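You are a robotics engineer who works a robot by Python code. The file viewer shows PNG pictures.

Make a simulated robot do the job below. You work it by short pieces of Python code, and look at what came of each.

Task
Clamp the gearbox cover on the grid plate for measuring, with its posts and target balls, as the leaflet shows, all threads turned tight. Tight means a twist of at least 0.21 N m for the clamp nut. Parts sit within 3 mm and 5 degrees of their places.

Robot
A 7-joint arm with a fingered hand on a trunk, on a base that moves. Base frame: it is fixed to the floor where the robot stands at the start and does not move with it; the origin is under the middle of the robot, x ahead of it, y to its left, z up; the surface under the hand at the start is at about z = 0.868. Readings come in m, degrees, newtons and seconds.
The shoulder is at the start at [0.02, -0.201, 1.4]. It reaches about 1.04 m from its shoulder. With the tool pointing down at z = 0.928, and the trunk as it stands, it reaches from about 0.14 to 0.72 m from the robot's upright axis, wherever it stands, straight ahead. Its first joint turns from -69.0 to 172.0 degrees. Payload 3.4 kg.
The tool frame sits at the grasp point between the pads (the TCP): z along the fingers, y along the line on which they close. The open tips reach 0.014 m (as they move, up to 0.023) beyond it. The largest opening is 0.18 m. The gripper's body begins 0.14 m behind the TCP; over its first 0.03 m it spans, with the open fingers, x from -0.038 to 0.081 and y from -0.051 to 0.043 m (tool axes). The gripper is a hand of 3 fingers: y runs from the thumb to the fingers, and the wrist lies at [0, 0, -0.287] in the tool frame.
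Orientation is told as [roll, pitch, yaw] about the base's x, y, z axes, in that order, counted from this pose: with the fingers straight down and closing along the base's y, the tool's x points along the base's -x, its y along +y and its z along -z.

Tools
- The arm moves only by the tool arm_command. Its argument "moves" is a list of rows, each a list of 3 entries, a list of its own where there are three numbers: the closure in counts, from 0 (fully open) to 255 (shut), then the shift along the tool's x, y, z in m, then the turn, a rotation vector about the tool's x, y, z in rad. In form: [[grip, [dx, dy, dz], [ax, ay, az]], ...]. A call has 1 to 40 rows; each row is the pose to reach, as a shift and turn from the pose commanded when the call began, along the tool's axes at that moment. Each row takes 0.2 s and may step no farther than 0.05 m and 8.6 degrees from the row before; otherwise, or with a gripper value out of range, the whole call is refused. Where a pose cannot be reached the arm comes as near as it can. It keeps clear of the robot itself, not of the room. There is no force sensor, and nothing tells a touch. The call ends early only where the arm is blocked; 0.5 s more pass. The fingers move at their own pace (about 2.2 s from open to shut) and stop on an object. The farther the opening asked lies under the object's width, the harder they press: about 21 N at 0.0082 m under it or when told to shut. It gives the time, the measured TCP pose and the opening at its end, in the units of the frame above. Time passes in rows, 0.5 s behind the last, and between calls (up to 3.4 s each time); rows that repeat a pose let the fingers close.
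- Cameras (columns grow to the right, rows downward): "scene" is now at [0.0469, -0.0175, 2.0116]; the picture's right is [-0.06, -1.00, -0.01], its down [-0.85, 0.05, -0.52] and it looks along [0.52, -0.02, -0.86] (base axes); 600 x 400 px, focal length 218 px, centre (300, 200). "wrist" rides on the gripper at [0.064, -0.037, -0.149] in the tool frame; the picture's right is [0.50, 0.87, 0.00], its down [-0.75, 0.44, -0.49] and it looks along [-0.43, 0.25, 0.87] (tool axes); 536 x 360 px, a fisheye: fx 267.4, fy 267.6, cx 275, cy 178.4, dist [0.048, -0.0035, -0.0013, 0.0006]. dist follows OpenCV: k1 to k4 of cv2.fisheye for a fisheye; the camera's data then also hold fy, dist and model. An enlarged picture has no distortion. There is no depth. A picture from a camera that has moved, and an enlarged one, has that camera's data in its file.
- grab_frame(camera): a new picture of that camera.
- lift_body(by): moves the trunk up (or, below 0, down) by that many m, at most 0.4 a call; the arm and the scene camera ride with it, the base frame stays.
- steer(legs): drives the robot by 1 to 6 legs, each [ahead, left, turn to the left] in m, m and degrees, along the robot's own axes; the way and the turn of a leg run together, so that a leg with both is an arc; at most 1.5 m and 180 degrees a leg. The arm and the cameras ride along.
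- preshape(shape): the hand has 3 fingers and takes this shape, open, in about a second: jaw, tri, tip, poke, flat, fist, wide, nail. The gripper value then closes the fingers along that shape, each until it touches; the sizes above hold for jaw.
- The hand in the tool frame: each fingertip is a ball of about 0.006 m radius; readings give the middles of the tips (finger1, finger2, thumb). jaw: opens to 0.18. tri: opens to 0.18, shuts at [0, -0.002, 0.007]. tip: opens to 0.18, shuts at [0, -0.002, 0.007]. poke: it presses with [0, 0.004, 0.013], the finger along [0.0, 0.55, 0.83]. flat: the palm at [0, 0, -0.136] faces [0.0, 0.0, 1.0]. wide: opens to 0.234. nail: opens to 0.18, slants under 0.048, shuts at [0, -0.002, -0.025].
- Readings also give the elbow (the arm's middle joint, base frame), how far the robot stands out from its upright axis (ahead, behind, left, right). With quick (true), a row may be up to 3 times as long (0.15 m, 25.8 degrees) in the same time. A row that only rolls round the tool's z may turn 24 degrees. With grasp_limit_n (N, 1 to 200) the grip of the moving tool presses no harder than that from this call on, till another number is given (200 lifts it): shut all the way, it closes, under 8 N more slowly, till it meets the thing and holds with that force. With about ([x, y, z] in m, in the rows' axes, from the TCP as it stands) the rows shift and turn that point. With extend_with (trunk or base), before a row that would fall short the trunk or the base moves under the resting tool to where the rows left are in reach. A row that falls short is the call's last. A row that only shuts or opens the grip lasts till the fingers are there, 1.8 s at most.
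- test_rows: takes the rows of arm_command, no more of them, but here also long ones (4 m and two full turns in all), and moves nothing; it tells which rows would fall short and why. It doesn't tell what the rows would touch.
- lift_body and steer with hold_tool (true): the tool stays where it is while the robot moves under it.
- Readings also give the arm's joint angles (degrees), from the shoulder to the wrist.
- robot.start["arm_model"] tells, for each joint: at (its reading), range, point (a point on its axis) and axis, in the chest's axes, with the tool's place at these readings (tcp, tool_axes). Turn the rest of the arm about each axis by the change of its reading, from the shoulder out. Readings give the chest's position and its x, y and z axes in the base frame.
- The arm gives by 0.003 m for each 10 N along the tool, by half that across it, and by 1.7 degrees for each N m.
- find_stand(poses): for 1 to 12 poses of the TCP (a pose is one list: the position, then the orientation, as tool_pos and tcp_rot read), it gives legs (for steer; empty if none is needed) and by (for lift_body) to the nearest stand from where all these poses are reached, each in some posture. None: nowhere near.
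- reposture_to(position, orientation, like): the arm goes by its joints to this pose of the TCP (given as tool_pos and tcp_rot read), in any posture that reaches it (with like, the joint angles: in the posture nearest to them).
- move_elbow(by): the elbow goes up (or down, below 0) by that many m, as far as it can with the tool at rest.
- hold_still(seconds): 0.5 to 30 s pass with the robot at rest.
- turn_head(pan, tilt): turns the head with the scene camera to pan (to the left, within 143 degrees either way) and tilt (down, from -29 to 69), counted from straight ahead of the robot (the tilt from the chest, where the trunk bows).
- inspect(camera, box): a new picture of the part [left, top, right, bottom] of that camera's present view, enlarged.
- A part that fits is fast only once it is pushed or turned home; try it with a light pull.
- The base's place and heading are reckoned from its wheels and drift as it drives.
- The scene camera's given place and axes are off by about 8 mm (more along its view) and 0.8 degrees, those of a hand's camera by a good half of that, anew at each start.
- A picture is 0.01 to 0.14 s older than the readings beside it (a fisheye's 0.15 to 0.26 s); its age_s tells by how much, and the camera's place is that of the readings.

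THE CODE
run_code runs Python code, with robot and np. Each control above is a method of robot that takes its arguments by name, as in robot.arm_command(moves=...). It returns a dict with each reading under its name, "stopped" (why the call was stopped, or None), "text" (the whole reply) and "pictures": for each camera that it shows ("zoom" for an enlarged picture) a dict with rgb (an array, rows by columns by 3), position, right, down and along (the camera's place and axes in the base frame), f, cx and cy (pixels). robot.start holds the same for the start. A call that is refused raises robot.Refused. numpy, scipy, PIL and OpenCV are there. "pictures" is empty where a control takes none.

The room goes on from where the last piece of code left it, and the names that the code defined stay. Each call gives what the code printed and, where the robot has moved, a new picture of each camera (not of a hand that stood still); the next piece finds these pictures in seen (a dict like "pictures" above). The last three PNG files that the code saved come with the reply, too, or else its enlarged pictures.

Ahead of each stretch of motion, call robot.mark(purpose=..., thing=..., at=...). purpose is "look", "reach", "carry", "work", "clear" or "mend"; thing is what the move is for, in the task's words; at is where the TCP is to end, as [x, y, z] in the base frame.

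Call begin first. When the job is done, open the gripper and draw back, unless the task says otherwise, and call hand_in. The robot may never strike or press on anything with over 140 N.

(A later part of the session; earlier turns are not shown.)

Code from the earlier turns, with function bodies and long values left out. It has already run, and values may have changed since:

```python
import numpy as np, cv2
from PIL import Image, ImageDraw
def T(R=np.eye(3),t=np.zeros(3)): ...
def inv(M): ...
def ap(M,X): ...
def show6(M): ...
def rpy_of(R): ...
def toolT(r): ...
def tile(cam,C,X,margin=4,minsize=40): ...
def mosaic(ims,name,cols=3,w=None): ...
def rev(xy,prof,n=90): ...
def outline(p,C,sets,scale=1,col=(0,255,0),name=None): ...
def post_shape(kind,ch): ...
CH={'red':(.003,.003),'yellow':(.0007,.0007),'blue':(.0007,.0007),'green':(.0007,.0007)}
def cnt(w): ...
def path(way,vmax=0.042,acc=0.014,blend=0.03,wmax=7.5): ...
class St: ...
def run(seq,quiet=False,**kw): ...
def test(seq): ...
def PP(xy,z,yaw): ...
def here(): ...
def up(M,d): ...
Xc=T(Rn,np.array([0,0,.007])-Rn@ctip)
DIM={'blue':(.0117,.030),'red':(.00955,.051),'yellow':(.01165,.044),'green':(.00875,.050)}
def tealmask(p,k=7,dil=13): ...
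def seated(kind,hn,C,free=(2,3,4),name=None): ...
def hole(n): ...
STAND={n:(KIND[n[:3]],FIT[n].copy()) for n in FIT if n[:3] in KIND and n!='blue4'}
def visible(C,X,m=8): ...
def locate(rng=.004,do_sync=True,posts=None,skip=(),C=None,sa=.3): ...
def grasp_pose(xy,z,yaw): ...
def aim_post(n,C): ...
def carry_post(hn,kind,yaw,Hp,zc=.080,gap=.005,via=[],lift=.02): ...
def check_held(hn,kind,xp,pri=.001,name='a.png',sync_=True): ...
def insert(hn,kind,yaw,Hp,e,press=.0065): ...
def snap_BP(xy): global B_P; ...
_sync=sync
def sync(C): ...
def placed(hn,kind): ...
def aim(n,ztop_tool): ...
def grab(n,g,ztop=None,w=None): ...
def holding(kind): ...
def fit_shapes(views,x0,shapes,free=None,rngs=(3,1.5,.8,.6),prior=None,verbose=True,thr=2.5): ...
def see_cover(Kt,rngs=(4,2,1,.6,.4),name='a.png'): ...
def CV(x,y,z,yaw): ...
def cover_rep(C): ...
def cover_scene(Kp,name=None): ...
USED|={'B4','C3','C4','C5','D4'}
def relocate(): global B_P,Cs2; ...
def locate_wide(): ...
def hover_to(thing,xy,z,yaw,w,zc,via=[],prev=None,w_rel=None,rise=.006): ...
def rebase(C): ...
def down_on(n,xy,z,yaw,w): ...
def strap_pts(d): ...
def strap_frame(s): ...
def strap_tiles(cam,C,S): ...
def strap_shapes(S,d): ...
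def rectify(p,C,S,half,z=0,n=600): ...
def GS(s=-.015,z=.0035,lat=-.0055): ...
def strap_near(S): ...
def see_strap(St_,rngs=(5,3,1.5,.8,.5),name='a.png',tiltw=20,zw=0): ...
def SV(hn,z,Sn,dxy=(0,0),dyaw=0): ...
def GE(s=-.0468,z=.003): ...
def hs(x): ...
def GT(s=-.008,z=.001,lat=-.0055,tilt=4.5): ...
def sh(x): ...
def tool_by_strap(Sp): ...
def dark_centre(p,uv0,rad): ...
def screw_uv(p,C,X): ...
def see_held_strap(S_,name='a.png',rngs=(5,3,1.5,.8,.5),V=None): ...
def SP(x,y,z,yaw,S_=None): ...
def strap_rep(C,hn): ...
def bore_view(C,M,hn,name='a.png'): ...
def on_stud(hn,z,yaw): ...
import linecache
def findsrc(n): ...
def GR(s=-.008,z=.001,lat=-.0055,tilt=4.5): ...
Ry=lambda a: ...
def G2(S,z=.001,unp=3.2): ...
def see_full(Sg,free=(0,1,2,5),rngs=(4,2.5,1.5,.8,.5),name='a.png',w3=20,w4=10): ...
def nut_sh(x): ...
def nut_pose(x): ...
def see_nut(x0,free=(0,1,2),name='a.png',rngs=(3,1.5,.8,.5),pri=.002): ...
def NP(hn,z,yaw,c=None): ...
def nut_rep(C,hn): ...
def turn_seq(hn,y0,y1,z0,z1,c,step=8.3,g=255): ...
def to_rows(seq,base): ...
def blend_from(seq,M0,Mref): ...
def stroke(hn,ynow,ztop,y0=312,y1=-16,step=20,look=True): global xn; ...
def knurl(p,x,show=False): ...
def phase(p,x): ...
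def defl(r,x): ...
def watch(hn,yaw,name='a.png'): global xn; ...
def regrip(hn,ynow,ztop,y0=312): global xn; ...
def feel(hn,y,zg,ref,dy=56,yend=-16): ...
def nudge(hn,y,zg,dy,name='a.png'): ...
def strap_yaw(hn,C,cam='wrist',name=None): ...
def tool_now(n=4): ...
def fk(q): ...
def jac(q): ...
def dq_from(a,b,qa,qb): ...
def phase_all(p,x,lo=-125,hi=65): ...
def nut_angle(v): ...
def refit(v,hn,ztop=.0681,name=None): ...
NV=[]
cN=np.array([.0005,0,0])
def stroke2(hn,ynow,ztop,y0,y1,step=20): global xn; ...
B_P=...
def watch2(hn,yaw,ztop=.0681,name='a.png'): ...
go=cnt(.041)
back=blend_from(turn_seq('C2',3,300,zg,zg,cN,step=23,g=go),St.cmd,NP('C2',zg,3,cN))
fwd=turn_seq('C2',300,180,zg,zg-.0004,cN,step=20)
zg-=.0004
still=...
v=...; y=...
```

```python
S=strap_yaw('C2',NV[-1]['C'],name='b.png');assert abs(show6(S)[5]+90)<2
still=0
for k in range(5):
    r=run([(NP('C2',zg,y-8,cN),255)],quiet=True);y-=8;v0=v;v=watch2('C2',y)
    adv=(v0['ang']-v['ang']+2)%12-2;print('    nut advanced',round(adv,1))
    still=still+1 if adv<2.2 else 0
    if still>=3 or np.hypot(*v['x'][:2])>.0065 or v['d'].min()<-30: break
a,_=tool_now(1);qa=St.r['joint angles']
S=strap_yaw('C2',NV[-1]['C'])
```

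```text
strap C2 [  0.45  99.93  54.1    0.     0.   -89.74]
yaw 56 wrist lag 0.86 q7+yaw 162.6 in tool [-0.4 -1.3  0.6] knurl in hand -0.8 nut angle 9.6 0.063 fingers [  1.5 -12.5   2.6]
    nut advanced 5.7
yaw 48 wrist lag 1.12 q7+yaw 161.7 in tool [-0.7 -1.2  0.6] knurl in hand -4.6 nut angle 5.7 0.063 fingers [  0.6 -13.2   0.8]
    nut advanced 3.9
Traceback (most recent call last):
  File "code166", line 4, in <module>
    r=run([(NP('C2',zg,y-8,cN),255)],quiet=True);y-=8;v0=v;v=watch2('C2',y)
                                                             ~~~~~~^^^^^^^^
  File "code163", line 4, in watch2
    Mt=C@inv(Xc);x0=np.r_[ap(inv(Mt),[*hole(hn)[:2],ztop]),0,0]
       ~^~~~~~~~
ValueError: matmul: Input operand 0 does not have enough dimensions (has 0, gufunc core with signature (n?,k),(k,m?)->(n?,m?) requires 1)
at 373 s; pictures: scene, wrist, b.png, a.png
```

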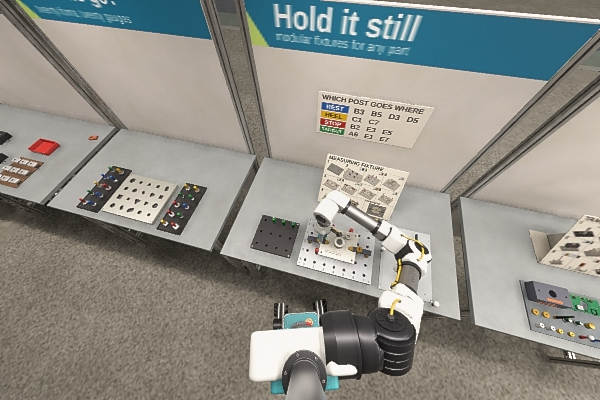

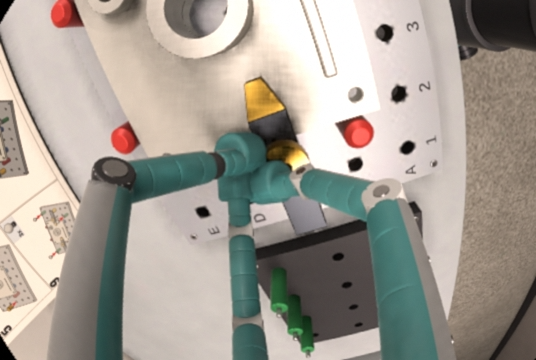

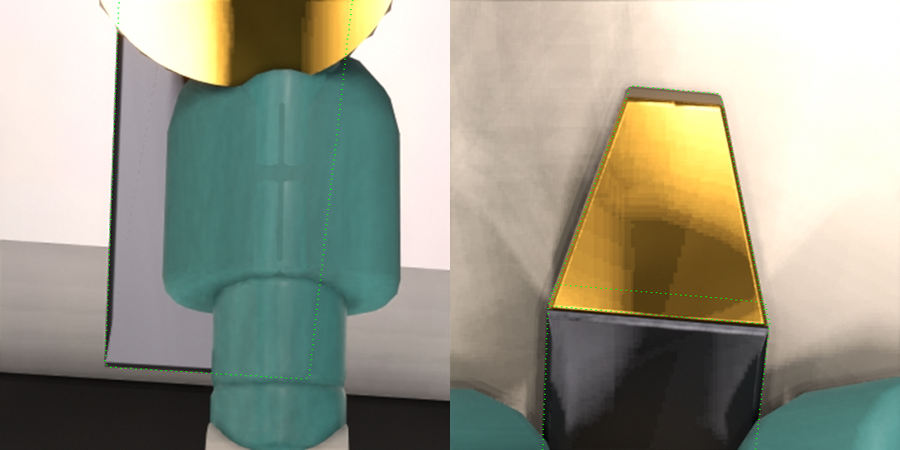

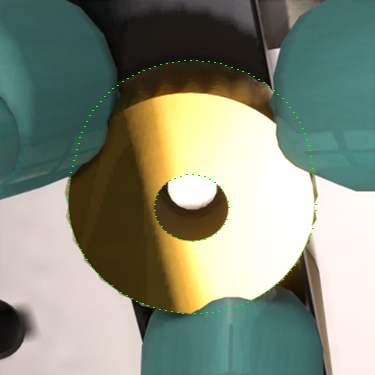

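```python
print(St.r['text']);print(show6(inv(St.cmd)@toolT(St.r)))
Mt=inv(B_P)@toolT(St.r);print(Mt[:3,3]*1e3,rpy_of(Mt[:3,:3]),'aim',show6(inv(B_P)@St.cmd)[:3])
C=locate(do_sync=False,C=T(t=[0,0,-.001])@Mt@Xc,rng=.006,sa=3.)
if C is not None:
    Mt=C@inv(Xc);print('tips in plate',(ap(Mt,St.r['fingertips'])*1e3).round(1))
    strap_yaw('C2',C,name='b.png')
robot.inspect(camera='wrist',box=[200,90,360,250])
Image.fromarray(robot.inspect(camera='wrist',box=[200,90,360,250])['pictures']['zoom']['rgb']).save('a.png')
Image.fromarray(robot.inspect(camera='scene',box=[295,215,370,265])['pictures']['zoom']['rgb']).save('c.png')
```

```text
time: 370.7
tool_pos: [0.4539, -0.0174, 0.9506]
tcp_rot: [-0.2, 0.1, 35.4]
grip_width: 0.0118
shape: jaw
fingertips: [[-0.018, -0.0007, -0.0058], [-0.0072, -0.0185, -0.001], [-0.0004, -0.009, 0.0053]]
joint angles: [47.0, 39.7, -56.8, 105.1, -120.9, 100.1, 121.7]
elbow: [0.3458, -0.348, 1.1963]
joints allow a turn about the tool's z of: [60.0, -300.0]
trunk travel left (down, up): [-0.505, 0.038]
robot x, y, heading: [-0.009, 0.0002, 14.4]
stands out: [0.552, 0.289, 0.266, 0.518]
chest position: [-0.0043, -0.0076, 1.3972]
chest axes: [[0.9698, 0.2439, -0.0049], [-0.2438, 0.9698, 0.0066], [0.0063, -0.0052, 1.0]]
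head pan, tilt: [-3.4, 58.7]
[-0.15 -9.36  0.4   0.2   0.1   0.05]
[ 6.5204 93.2464 67.996 ] [-0.2     0.1    39.9528] aim [  0.38 100.32  68.4 ]
8 of 8 marks  worst 0.06 | tool in plate [ 8.75 95.39 67.65] [-0.42 -0.12 39.44] aim [  0.38 100.32  68.4 ]
tips in plate [[ 23.1 106.3  73.5]
 [ 26.1  85.7  68.8]
 [ 14.8  88.7  62.4]]
   strap C2 [  0.62 100.25  54.1    0.     0.   -89.56]
at 378 s; pictures: b.png, a.png, c.png
```

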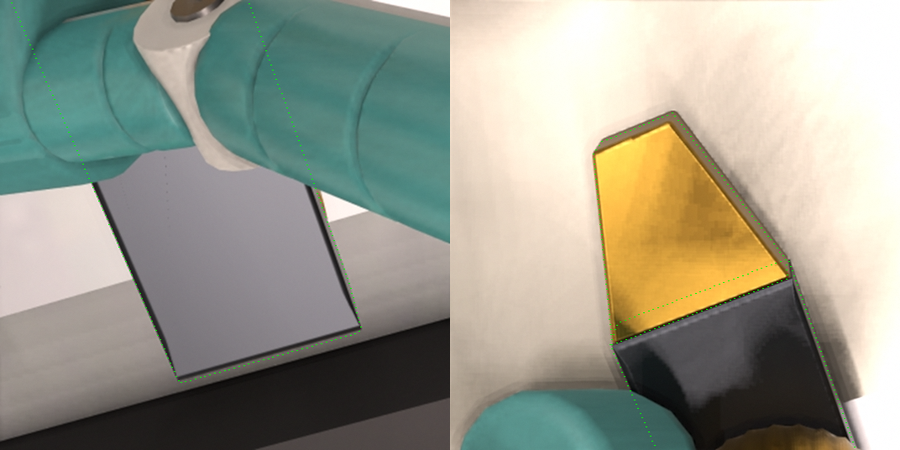

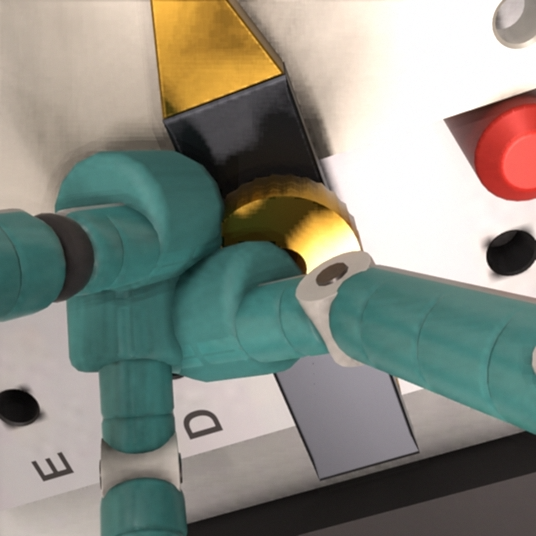

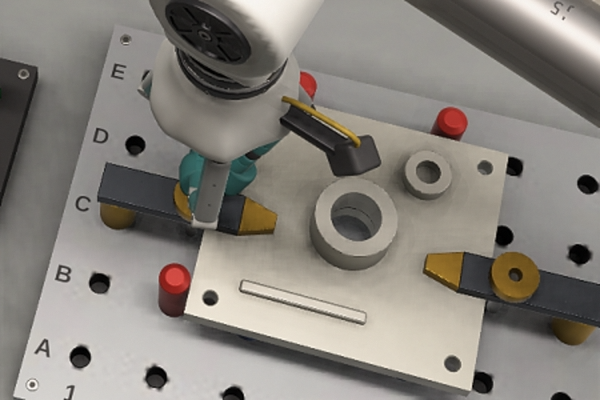

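```python
E=St.cmd@T(t=[0,-.012,0])
H=NP('C2',.0681+.021,y,cN)
robot.mark(purpose='mend',thing='clamp nut',at=H[:3,3].tolist())
r=run([(up(E,.001),255),(up(E,.006),255),(up(E,.014),255),(up(E,.021),255),(H@T(t=[0,-.005,0]),cnt(.041)),(H,cnt(.041)),(H,cnt(.041))]);print(r['fingertips'])
v=watch2('C2',y);strap_yaw('C2',v['C'],name='b.png')
xn=see_nut(v['x'],free=(0,1,2),name='c.png',rngs=(1,.5));print(ap(v['C']@inv(Xc),xn[:3])*1e3)
```

```text
t 379.3 rows 7 pos [0.447, -0.0119, 0.973] rot [0.2, 0.1, 35.5] grip 0.0403 err(tool mm,deg) [ 2.28 -0.88 -1.3  -0.2   0.1  -0.05] q [48.2, 39.8, -55.8, 106.7, -118.9, 102.2, 122.9]
[[0.0232, 0.0132, 0.0069], [-0.0227, 0.013, 0.0074], [0.0005, -0.0272, 0.0075]]
yaw 40 wrist lag -0.13 q7+yaw 162.9 in tool [ 0.5  0.2 21.3] knurl in hand -0.7 nut angle 4.6 0.066 fingers [-0.2  1.   0.1]
   strap C2 [  1.29 100.3   54.1   -0.    -0.   -90.35]
 fit [  0.39   0.22  21.49  -8.   -12.  ] [(187, 0.06), (53, 0.02)]
nut top in tool [ 0.39  0.22 21.49] tilt [-0.46 -0.69]
[-0.1067 99.8101 67.9198]
at 379 s; pictures: scene, wrist, a.png, b.png, c.png
```

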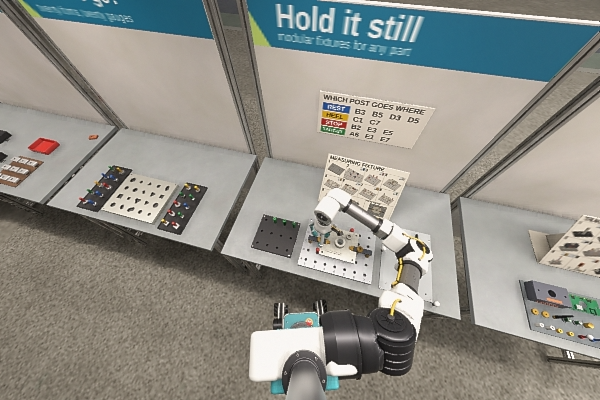

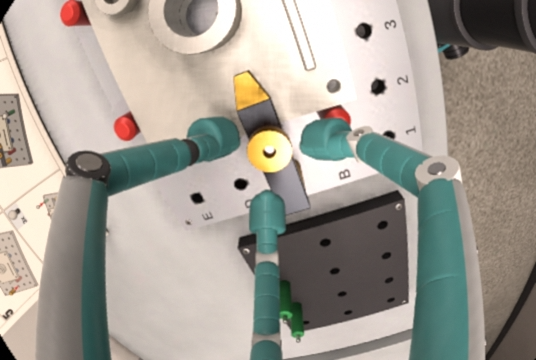

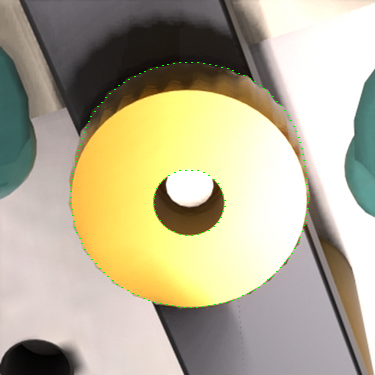

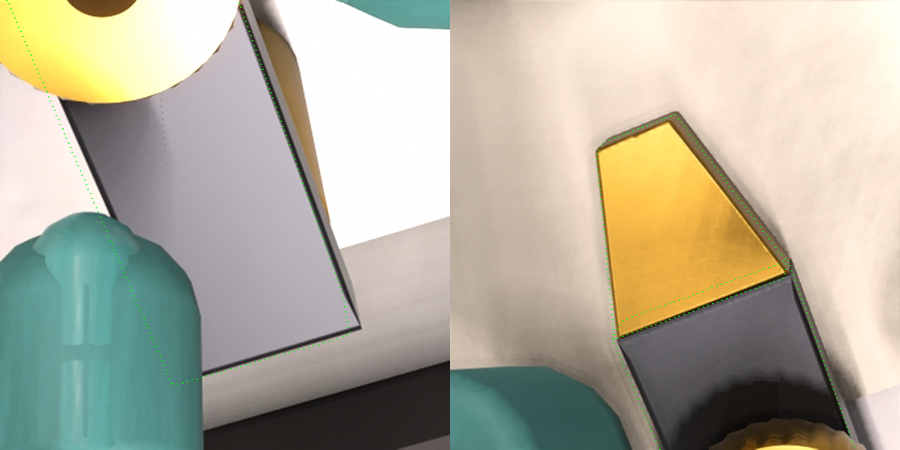

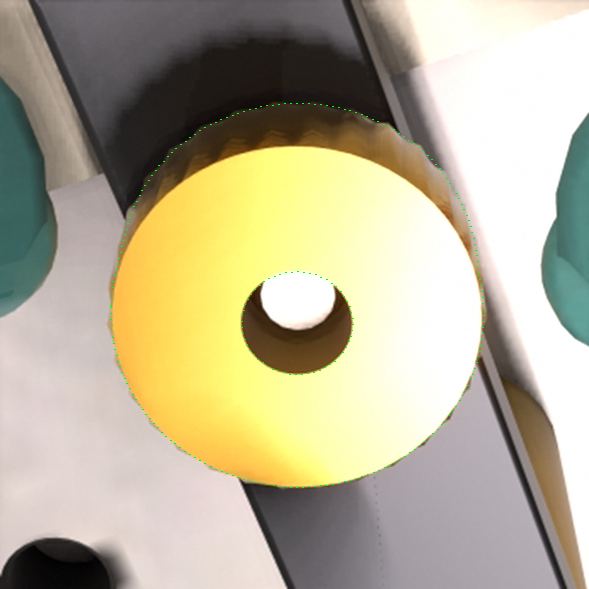

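```python
_sync(v['C']);zg=.0679-.0006;go=cnt(.041)
G=NP('C2',zg,y,cN)
robot.mark(purpose='work',thing='clamp nut',at=G[:3,3].tolist())
r=run([(up(G,d),go) for d in(.014,.006,.0015,0)],quiet=True);v=watch2('C2',y,ztop=.068)
G=G@T(t=(v['x'][:3]-[.0005,0,-.0006])*[.7,.7,.5]);B_P=T(t=G[:3,3]-St.cmd[:3,3])@B_P
r=run([(G,go),(G,255)],quiet=True);v=watch2('C2',y,ztop=.068);print(r['fingertips'])
for k in range(2):
    r=run([(NP('C2',zg,y-8,cN),255)],quiet=True);y-=8;v0=v;v=watch2('C2',y,ztop=.068)
    print('    nut advanced',round((v0['ang']-v['ang']+2)%12-2,1),r['fingertips'])
a,_=tool_now(1);qa=St.r['joint angles']
```

```text
tool in plate [ 0.37 99.86 89.41] [ 0.13  0.02 39.87] aim was off by [-0.01 -0.47  0.31]
yaw 40 wrist lag -0.07 q7+yaw 162.1 in tool [ 1.6 -1.3  0.2] knurl in hand -0.8 nut angle 4.7 0.071 fingers [ 4.  -1.5 -2.5]
yaw 40 wrist lag -0.07 q7+yaw 161.9 in tool [ 1.6  0.7 -1.2] knurl in hand -0.7 nut angle 4.7 0.051 fingers [ 2.7  2.4 -3.5]
[[0.0162, 0.0101, 0.0064], [-0.0147, 0.0092, 0.0059], [0.0005, -0.0165, 0.0057]]
yaw 32 wrist lag 0.23 q7+yaw 161.5 in tool [ 2.5  0.5 -1. ] knurl in hand 3.7 nut angle 4.5 0.07 fingers [-2.  -5.5 -6.8]
    nut advanced 0.2 [[0.0166, 0.008, 0.0062], [-0.0126, 0.0113, 0.0058], [0.0005, -0.0165, 0.0057]]
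yaw 24 wrist lag 0.36 q7+yaw 161.1 in tool [ 0.7  0.2 -1.2] knurl in hand -4.1 nut angle 4.5 0.07 fingers [-8.7 -8.7 -0.8]
    nut advanced 0.0 [[0.0159, 0.0061, 0.0053], [-0.014, 0.012, 0.0059], [0.0005, -0.0165, 0.0057]]
tool [ 0.56  99.925 66.828  0.18   0.171 24.357] sd [0. 0. 0. 0. 0. 0.] 7 [0.2, 0.3, 19.4] [44.8, 38.9, -54.3, 105.6, -121.9, 101.4, 137.1]
at 384 s; pictures: scene, wrist, a.png
```

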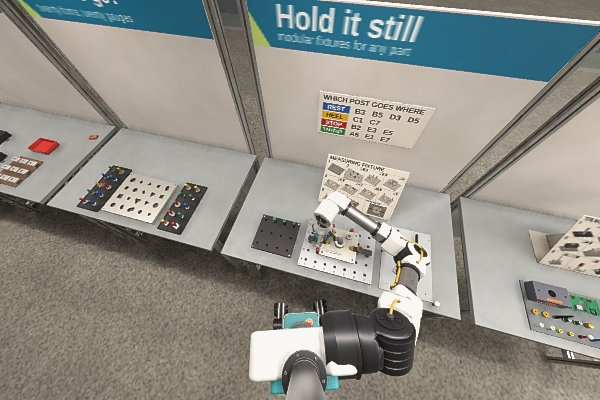

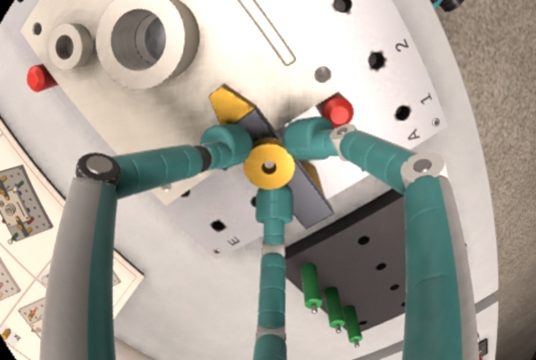

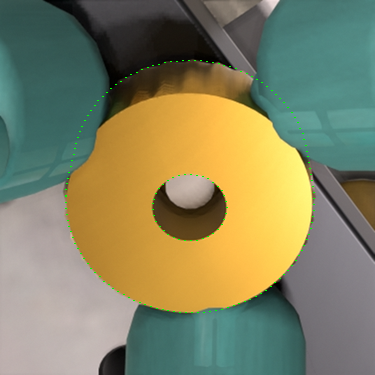

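```python
r=run([(NP('C2',zg,y-8,cN),255)],quiet=True);y-=8;v0=v;v=watch2('C2',y,ztop=.068)
print('    nut advanced',round((v0['ang']-v['ang']+2)%12-2,1),r['fingertips'])
a,_=tool_now(1);qa=St.r['joint angles']
```

```text
yaw 16 wrist lag 0.43 q7+yaw 160.3 in tool [ 0.2  0.  -1.3] knurl in hand 0.2 nut angle 4.2 0.063 fingers [ -9.8 -12.1   1. ]
    nut advanced 0.3 [[0.0153, 0.0056, 0.0061], [-0.0129, 0.0119, 0.0061], [0.0005, -0.0165, 0.0057]]
tool [ 0.062 99.778 66.666  0.31   0.213 16.425] sd [0. 0. 0. 0. 0. 0.] 9 [0.3, 0.3, 11.6] [43.8, 38.6, -53.0, 105.6, -122.6, 101.9, 144.3]
at 385 s; pictures: scene, wrist, a.png
```

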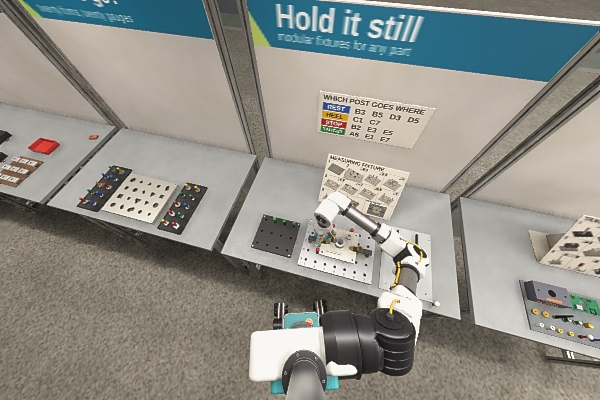

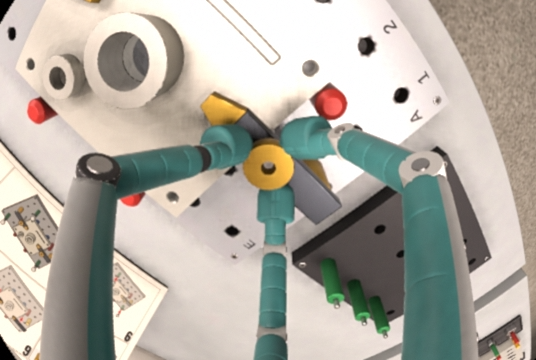

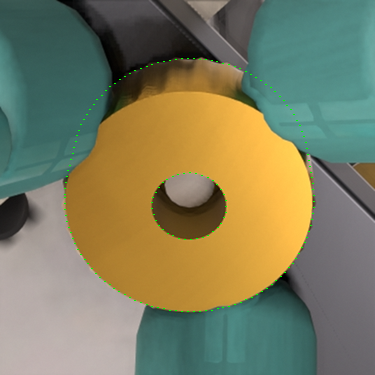

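```python
robot.mark(purpose='clear',thing='clamp nut',at=up(St.cmd,.035)[:3,3].tolist())
r=run([(St.cmd,cnt(.043))],quiet=True)
b,C=tool_now(1);dq_from(a,b,qa,St.r['joint angles']);v=watch2('C2',y,ztop=.068)
ks=[k for k in linecache.cache if k.startswith('code')]
hit=[k for k in ks if ('insert(' in ''.join(linecache.cache[k][2]) or 'grab(' in ''.join(linecache.cache[k][2])) and int(k[4:])<116]
print(hit)
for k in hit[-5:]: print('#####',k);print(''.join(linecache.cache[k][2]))
for n in ['peg_err','post_shape','post_obs','chan']: print(findsrc(n))
```

```text
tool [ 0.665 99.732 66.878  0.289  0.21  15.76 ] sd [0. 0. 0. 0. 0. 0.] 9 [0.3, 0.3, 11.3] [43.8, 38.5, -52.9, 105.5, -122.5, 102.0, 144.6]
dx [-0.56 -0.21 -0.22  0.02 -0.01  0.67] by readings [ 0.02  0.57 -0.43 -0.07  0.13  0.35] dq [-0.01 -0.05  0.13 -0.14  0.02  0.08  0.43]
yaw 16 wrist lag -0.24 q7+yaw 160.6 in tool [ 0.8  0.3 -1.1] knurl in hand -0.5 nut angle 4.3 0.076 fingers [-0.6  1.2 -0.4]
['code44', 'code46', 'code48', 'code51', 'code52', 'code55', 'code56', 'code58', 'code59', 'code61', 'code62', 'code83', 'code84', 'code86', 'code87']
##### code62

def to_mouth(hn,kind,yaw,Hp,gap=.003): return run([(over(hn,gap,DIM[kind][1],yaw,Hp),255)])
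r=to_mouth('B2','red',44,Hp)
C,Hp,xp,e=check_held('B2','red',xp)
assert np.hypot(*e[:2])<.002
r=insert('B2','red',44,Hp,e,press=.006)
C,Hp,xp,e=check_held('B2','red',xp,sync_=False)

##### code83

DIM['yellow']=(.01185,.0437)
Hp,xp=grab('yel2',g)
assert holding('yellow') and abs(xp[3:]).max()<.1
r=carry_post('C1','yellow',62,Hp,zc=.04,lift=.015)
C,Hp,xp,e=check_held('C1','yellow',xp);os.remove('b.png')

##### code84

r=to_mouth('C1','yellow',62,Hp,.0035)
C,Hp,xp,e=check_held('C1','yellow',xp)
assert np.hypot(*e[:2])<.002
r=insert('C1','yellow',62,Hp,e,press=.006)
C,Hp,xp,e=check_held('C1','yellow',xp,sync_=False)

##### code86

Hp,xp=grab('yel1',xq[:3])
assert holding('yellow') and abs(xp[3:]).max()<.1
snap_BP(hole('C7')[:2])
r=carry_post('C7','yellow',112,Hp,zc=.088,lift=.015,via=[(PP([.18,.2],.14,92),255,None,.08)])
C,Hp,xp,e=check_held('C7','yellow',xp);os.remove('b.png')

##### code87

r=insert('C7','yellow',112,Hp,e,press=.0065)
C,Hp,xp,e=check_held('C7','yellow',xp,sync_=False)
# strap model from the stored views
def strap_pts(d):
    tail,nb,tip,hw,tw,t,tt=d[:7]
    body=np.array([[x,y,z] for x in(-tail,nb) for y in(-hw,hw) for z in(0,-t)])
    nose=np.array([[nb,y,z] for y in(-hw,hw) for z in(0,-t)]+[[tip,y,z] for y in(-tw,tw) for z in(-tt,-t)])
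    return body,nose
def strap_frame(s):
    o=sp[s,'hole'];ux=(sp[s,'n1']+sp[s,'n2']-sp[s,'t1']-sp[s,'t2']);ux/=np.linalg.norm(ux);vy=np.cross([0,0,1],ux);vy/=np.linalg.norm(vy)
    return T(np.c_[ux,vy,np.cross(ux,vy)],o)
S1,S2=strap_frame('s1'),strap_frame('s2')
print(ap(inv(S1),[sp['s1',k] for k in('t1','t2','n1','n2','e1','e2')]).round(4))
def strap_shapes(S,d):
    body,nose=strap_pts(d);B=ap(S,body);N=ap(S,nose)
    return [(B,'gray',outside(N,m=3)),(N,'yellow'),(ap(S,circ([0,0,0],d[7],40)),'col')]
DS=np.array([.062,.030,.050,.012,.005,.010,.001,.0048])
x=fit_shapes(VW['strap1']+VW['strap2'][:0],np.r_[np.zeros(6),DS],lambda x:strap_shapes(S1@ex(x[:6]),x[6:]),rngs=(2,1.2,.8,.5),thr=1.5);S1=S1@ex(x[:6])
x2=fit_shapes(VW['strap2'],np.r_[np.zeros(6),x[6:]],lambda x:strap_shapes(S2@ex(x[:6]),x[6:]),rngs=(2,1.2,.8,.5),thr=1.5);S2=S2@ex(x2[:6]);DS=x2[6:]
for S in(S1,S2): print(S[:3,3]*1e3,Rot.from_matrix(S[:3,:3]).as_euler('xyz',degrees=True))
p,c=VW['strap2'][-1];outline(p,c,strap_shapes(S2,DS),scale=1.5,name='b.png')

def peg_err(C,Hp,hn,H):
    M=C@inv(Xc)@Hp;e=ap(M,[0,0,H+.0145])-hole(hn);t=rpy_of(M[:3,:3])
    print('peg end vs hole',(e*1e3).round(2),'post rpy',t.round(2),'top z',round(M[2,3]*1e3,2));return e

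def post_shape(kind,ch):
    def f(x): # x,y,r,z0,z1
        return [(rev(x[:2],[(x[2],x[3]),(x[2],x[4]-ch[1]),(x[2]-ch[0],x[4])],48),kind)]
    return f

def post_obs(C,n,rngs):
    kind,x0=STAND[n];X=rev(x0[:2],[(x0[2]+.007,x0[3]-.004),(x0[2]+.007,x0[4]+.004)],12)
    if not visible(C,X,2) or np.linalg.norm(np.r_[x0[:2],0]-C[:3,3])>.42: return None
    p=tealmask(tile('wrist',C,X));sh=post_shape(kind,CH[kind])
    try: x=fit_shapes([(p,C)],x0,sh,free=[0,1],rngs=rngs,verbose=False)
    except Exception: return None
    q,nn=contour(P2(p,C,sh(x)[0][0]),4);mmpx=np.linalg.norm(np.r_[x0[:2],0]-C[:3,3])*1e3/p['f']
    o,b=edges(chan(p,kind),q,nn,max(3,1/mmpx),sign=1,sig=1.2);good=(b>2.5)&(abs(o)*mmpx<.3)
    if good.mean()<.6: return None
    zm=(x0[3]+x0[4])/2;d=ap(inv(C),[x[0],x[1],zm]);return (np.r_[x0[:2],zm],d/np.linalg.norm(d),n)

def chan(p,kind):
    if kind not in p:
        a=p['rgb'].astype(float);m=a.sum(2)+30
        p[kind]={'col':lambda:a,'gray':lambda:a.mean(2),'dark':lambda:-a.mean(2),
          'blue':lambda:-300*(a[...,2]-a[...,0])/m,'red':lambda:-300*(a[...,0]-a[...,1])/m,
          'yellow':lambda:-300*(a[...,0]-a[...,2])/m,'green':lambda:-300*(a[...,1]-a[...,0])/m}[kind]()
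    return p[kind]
at 386 s; pictures: scene, wrist, a.png
```

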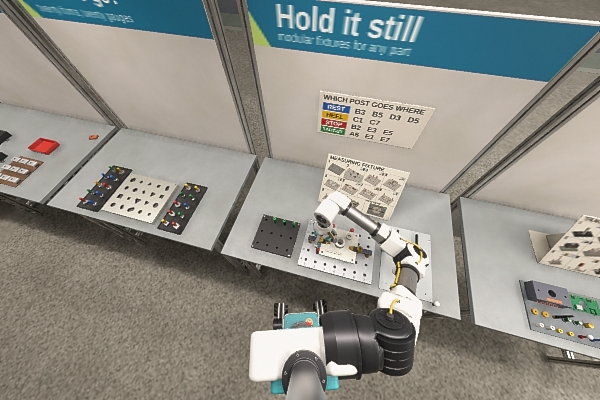

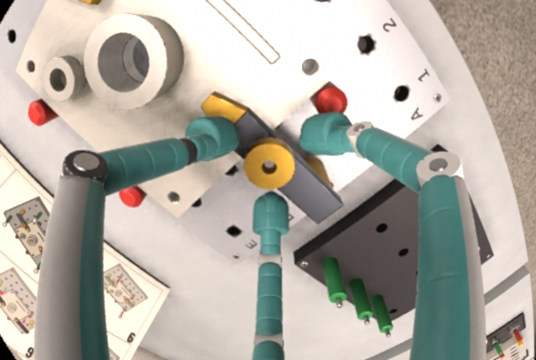

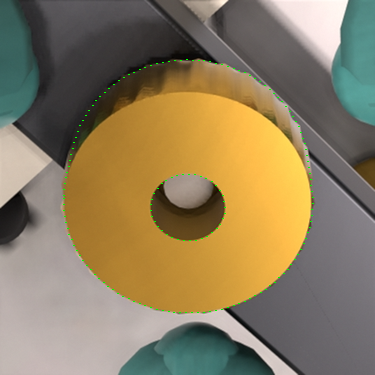

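```python
sync(v['C']);B_C2=B_P.copy();M0_=St.cmd.copy();g3=np.array([.06,.2575]);WG=.036
seq=path([here(),(up(M0_,.015),cnt(.043),.015,0),(up(M0_,.033),cnt(.043),None,.015),(grasp_pose(g3,.095,80),cnt(WG),None,.012),(grasp_pose(g3,.073,90),cnt(WG),.02)])
t=test(seq);assert 'every row' in t['text']
robot.mark(purpose='reach',thing='target post',at=grasp_pose(g3,.0405,90)[:3,3].tolist())
r=run(seq);print(r['fingertips'])
for n in('green1','green2','green3'): STAND[n]=('green',np.r_[STAND[n][1][:2].round(3)*[1,0]+[0,{'green1':.3675,'green2':.3125,'green3':.2575}[n]],.0088,-.0021,.048])
C=locate()
ims=[]
for n in('green3','green2','green1'):
    x0=STAND[n][1];X=rev(x0[:2],[(.014,-.006),(.014,.060)],12);p=tealmask(tile('wrist',C,X));sh=post_shape('green',CH['green'])
    x=fit_shapes([(p,C)],x0,sh,free=[0,1,2],rngs=(3,1.5,.8,.5));ims.append(outline(p,C,sh(x)+[rev(x[:2],[(.003,.048),(.003,.056)],30)],scale=.9))
mosaic(ims,'a.png',cols=3)
```

```text
tool in plate [ 0.67 99.73 66.88] [ 0.29  0.21 15.76] aim was off by [ 0.19 -0.41 -0.42]
15 rows: every row is in reach
fingertips at the last pose, as now bent (base frame): [[0.504, 0.118, 0.949], [0.507, 0.165, 0.949], [0.546, 0.138, 0.949]]
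t 389.5 rows 15 pos [0.5191, 0.1412, 0.9575] rot [0.5, 0.2, 85.4] grip 0.0368 err(tool mm,deg) [ 0.93  0.67 -2.19 -0.5   0.2   0.05] q [62.8, 18.4, -69.4, 75.9, -117.5, 94.2, 70.7]
[[0.0204, 0.0113, 0.0068], [-0.0205, 0.0118, 0.0075], [-0.0008, -0.0237, 0.0072]]
12 of 12 marks  worst 0.12 | tool in plate [ 60.49 257.78  74.83] [ 0.46  0.2  89.35] aim was off by [ 0.69 -0.02  1.83]
 fit [ 60.15 257.49   8.92  -2.1   48.  ] [(174, 0.05)]
 fit [ 60.11 312.69   8.93  -2.1   48.  ] [(191, 0.04)]
 fit [ 60.09 367.77   8.88  -2.1   48.  ] [(213, 0.04)]
at 390 s; pictures: scene, wrist, a.png
```

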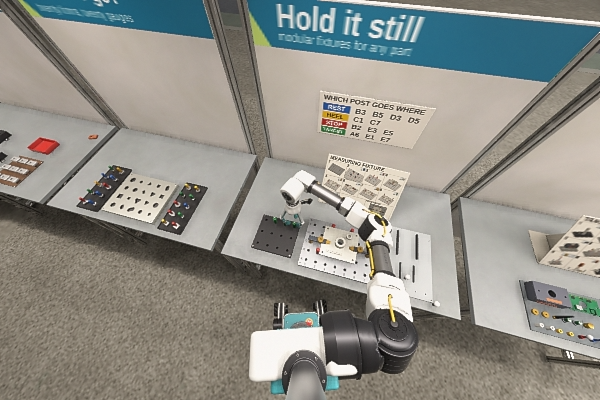

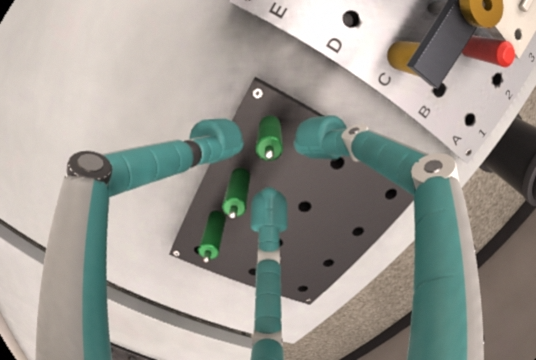

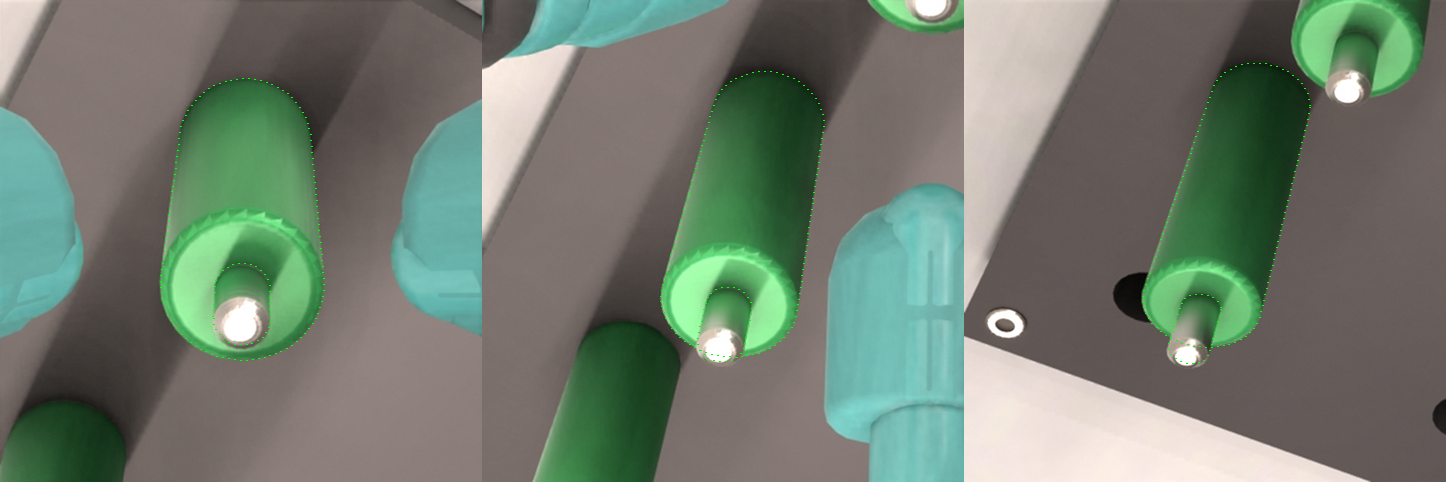

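```python
DIM['green']=(.00892,.0500)
B_rack=B_P.copy()
r=down_on('green3',g3,.0405,90,WG)
g,C=aim('green3',-.0075)
```

```text
t 390.7 rows 3 pos [0.518, 0.1398, 0.9222] rot [0.5, 0.1, 85.4] grip 0.0368 err(tool mm,deg) [ 2.43  0.97 -1.22 -0.5   0.1   0.05] q [60.6, 18.1, -70.6, 74.0, -119.1, 91.0, 69.7]
14 of 14 marks  worst 0.15 | tool in plate [ 58.77 257.06  40.08] [ 0.53  0.14 89.83] aim was off by [-1.03 -0.74 -0.42]
 fit [ 60.06 257.42   8.8   -2.1   48.  ] [(175, 0.11)]
post in tool [-0.35 -1.22 -7.93]
held top [-0.4  -1.48 -8.01] tilt [0. 0.] at tips [-0.4  -1.48  7.  ] peg end [-0.4  -1.48 56.49]
at 391 s; pictures: scene, wrist, a.png
```

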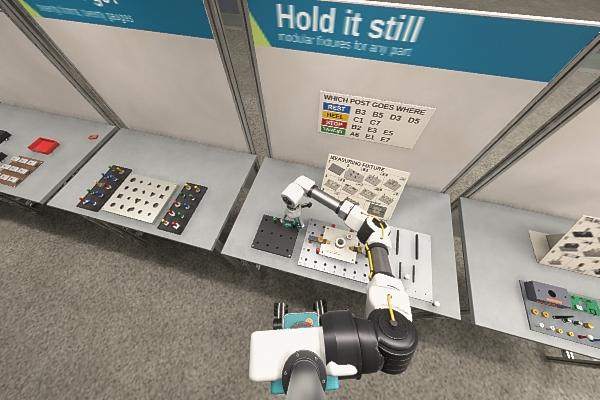

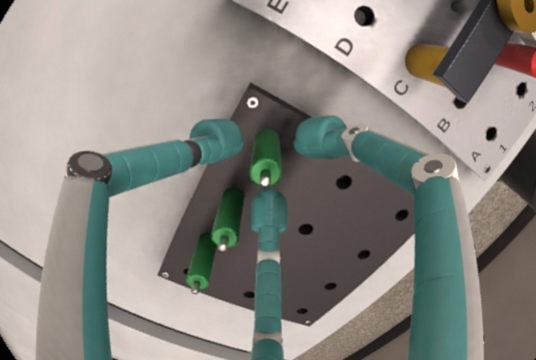

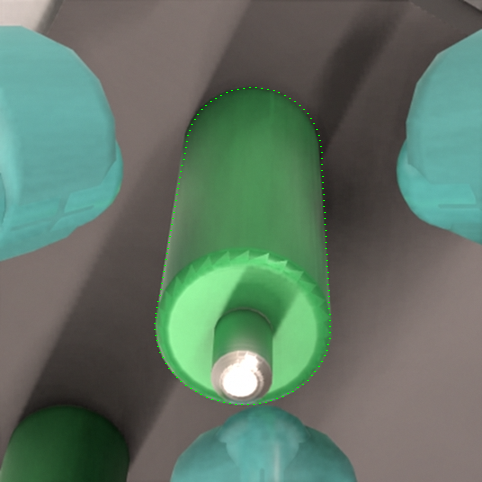

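```python
Hp,xp=grab('green3',g)
assert holding('green') and abs(xp[3:]).max()<.1
USED.discard('R21') if np.allclose(hole('R21')[:2],g3,atol=.003) else None
print([(n,hole(n)) for n in('R21','R22','R23')])
r=carry_post('E1','green',90,Hp,zc=.025,lift=.021,gap=.0055)
C,Hp,xp,e=check_held('E1','green',xp)
import os
os.path.exists('b.png') and os.remove('b.png')
```

```text
t 392.1 rows 2 pos [0.5191, 0.1394, 0.9213] rot [0.5, 0.1, 85.4] grip 0.0214 err(tool mm,deg) [ 3.44  1.11 -0.32 -0.5   0.1   0.05] q [60.7, 18.0, -70.6, 73.8, -119.1, 90.9, 69.6]
held top [  2.01  -0.82 -10.11] tilt [ 0.33 -1.36] at tips [ 1.6  -0.92  6.99] peg end [ 0.48 -1.18 54.37]
tip radius 12.3 z 0.0052
[('R21', array([ 0.0601,  0.3677, -0.0021])), ('R22', array([ 0.0601,  0.3127, -0.0021])), ('R23', array([ 0.0601,  0.2576, -0.0021]))]
t 394.3 rows 8 pos [0.5497, 0.0306, 0.9415] rot [0.5, 1.4, 85.4] grip 0.0213 err(tool mm,deg) [ 3.5   1.06 -0.66 -0.18  0.04  0.05] q [61.0, 31.0, -69.0, 80.5, -115.5, 92.2, 63.6]
8 of 8 marks  worst 0.05 | tool in plate [ 99.04 151.83  57.68] [ 0.52  1.45 89.89] aim was off by [-0.08  0.06 -2.17]
held top [ 1.44 -0.59 -8.62] tilt [ 0.46 -1.32] at tips [ 1.08 -0.71  7.  ] peg end [-0.05 -1.11 55.86]
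peg end vs hole [-0.37  0.46  1.83] post rpy [ 0.07  0.12 89.89] top z 66.33
at 394 s; pictures: scene, wrist, a.png
```

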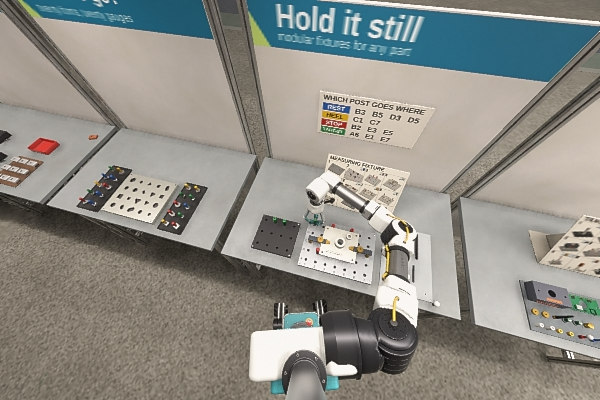

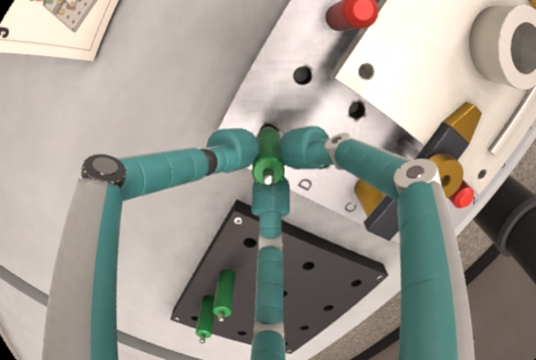

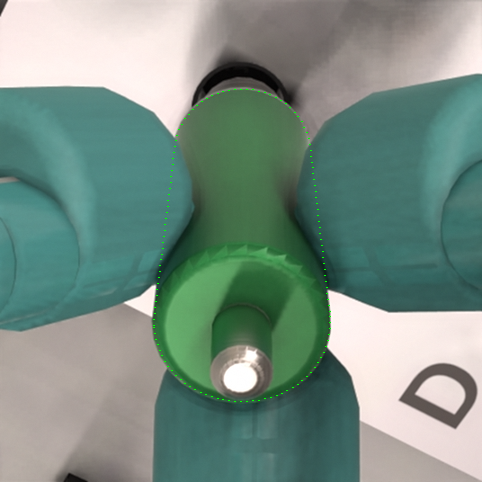

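```python
B_E1=B_P.copy()
r=insert('E1','green',90,Hp,e,press=.006)
C,Hp,xp,e=check_held('E1','green',xp,sync_=False)
x=seated('green','E1',C,name='b.png')
```

```text
t 396.2 rows 7 pos [0.5525, 0.0309, 0.9243] rot [0.5, 1.4, 85.5] grip 0.022 err(tool mm,deg) [ 2.52 -1.37 -5.83 -0.04  0.08 -0.05] q [59.9, 30.5, -69.5, 78.9, -116.3, 90.4, 62.7]
10 of 10 marks  worst 0.11 | tool in plate [ 99.48 152.03  39.51] [ 0.49  1.42 89.93] aim [ 99.34 151.24  35.35]
held top [ 1.33 -1.12 -9.19] tilt [-0.35 -0.97] at tips [ 1.05 -1.02  7.  ] peg end [ 0.24 -0.73 55.3 ]
peg end vs hole [ -0.27   0.43 -15.77] post rpy [ 0.84  0.45 89.91] top z 48.72
 fit [100.   150.     9.9    3.6   49.22] [(49, 0.07)]
at 396 s; pictures: scene, wrist, a.png, b.png
```

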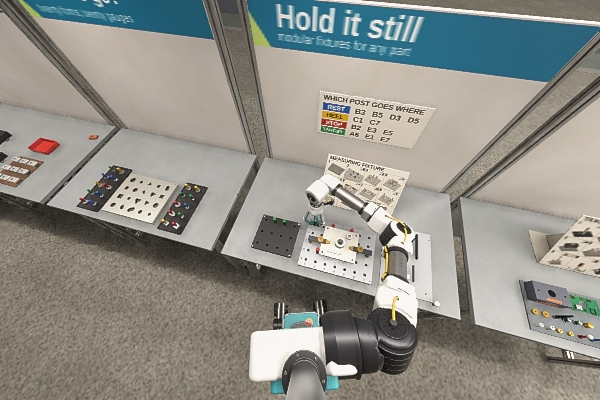

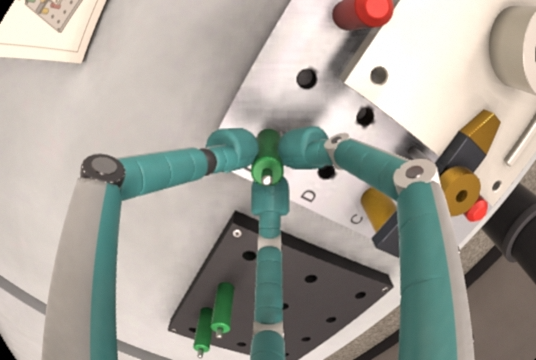

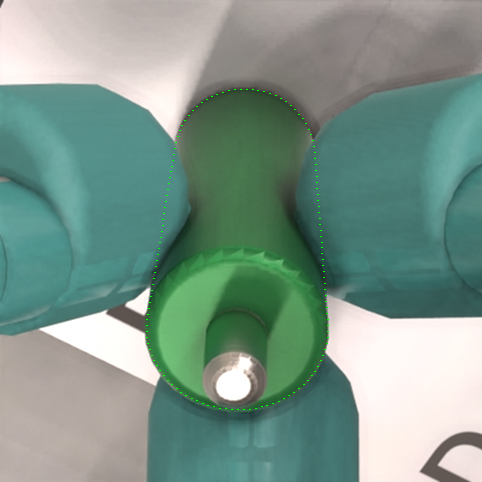

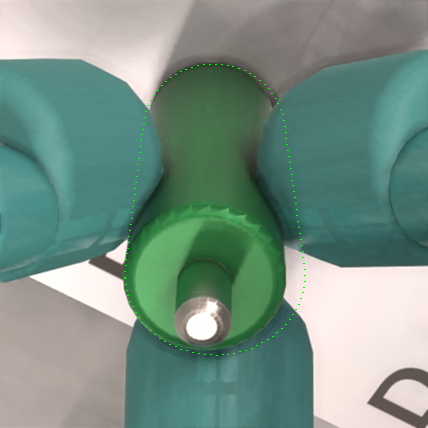

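```python
placed('E1','green');USED.discard('R23');g2=np.array([.06,.3126])
r=hover_to('target post',g2,.072,90,WG,.08,prev='target post',w_rel=WG,rise=.004)
C=locate();x=aim_post('green2',C)
x=seated('green','E1',C,name='b.png') if visible(C,np.array([.1,.15,.03]),10) else None
```

```text
t 399.8 rows 8 pos [0.5247, 0.1957, 0.9541] rot [0.4, 0.1, 85.4] grip 0.0351 err(tool mm,deg) [ 2.02 -0.25 -1.2  -0.4   0.1   0.05] q [64.9, 10.3, -70.8, 66.4, -118.2, 92.5, 70.0]
12 of 12 marks  worst 0.07 | tool in plate [ 60.25 313.49  71.73] [ 0.44  0.2  89.88] aim was off by [ 0.45  0.59 -0.27]
 fit [ 60.04 312.5    8.8   -2.1   48.  ] [(172, 0.08)]
post in tool [ 0.9   0.03 23.74]
at 400 s; pictures: scene, wrist, 3159_zoom.png, 3160_zoom.png, 3161_zoom.png
```

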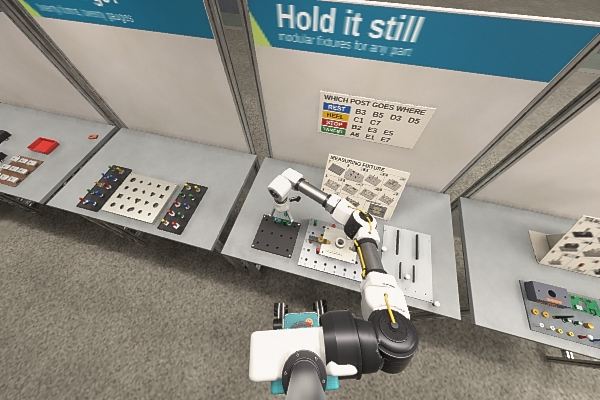

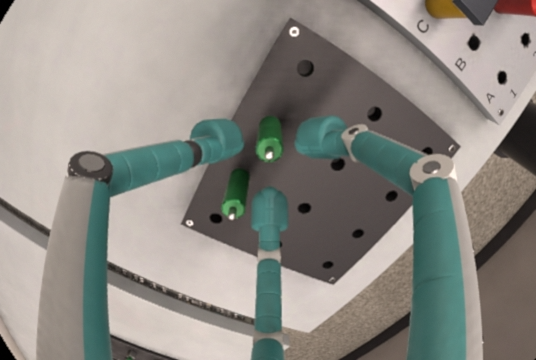

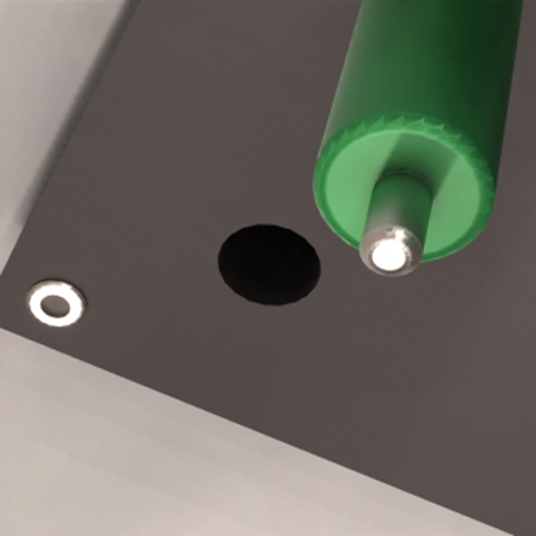

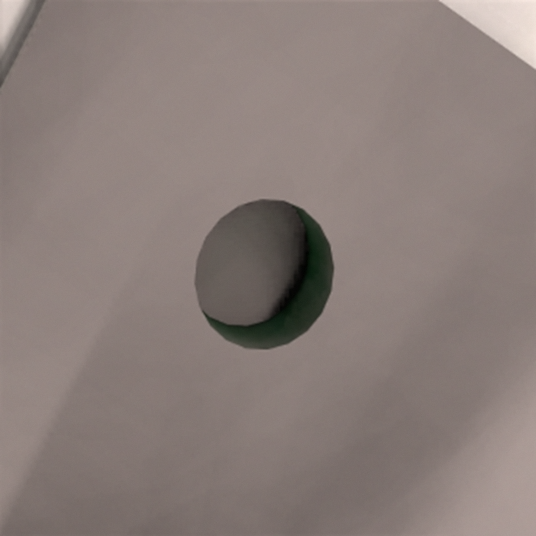

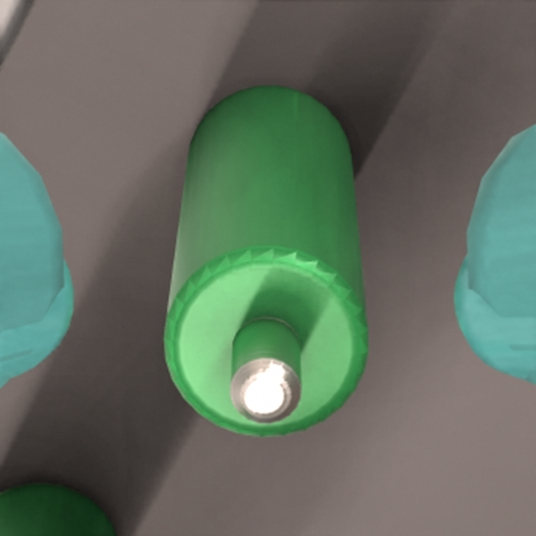

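```python
t=test(path([here(),(PP(g2,.135,90),255,None),(PP(hole('A6'),.135,60),255,None),(PP(hole('A6'),.034,60),255,None)]));assert 'every row' in t['text']
r=down_on('green2',g2,.0405,90,WG)
g,C=aim('green2',-.0075)
assert np.hypot(*g[:2])<.004
B_g2=B_P.copy()
Hp,xp=grab('green2',g)
assert holding('green') and abs(xp[3:]).max()<.1
snap_BP(hole('A6')[:2])
r=carry_post('A6','green',60,Hp,zc=.082,lift=.021,gap=.007)
C,Hp,xp,e=check_held('A6','green',xp)
os.path.exists('b.png') and os.remove('b.png')
```

```text
18 rows: every row is in reach
fingertips at the last pose, as now bent (base frame): [[0.309, -0.214, 0.909], [0.333, -0.179, 0.91], [0.351, -0.217, 0.91]]
t 401.0 rows 3 pos [0.5232, 0.1966, 0.9225] rot [0.4, 0.0, 85.4] grip 0.0351 err(tool mm,deg) [ 0.65  0.87 -0.83 -0.4  -0.    0.05] q [62.9, 9.8, -71.9, 64.3, -119.4, 89.5, 69.0]
12 of 12 marks  worst 0.17 | tool in plate [ 59.55 313.57  39.78] [ 0.38  0.06 89.9 ] aim was off by [-0.25  0.67 -0.72]
 fit [ 60.05 312.51   8.8   -2.1   48.  ] [(175, 0.08)]
post in tool [ 1.07 -0.45 -8.22]
held top [ 1.15 -0.7  -8.66] tilt [0. 0.] at tips [ 1.15 -0.7   7.  ] peg end [ 1.15 -0.7  55.84]
t 402.2 rows 2 pos [0.5236, 0.1961, 0.922] rot [0.4, 0.0, 85.4] grip 0.0252 err(tool mm,deg) [ 0.27  0.93 -0.33 -0.4  -0.    0.05] q [62.9, 9.9, -71.8, 64.1, -119.4, 89.4, 68.8]
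held top [  0.1   -0.08 -10.36] tilt [ 0.3  -0.13] at tips [ 0.06 -0.17  7.  ] peg end [-0.05 -0.41 54.14]
tip radius 12.3 z 0.0045
t 406.4 rows 19 pos [0.3327, -0.2035, 0.9431] rot [0.4, 0.7, 55.5] grip 0.0242 err(tool mm,deg) [ 1.48 -0.   -3.37 -0.1   0.57 -0.05] q [37.2, 76.9, -62.1, 129.1, -113.5, 79.2, 100.3]
4 of 4 marks ['A7', 'B7', 'E6', 'E7'] worst 0.05 | tool in plate [ -99.26 -100.47   61.43] [ 0.41  0.52 60.09] aim was off by [ 0.82 -0.6   0.29]
held top [-1.36 -1.64 -8.33] tilt [-1.78  0.58] at tips [-1.21 -1.17  6.99] peg end [-0.71  0.36 56.14]
peg end vs hole [0.18 0.09 5.3 ] post rpy [ 2.2   1.09 60.1 ] top z 69.74
at 406 s; pictures: scene, wrist, a.png
```

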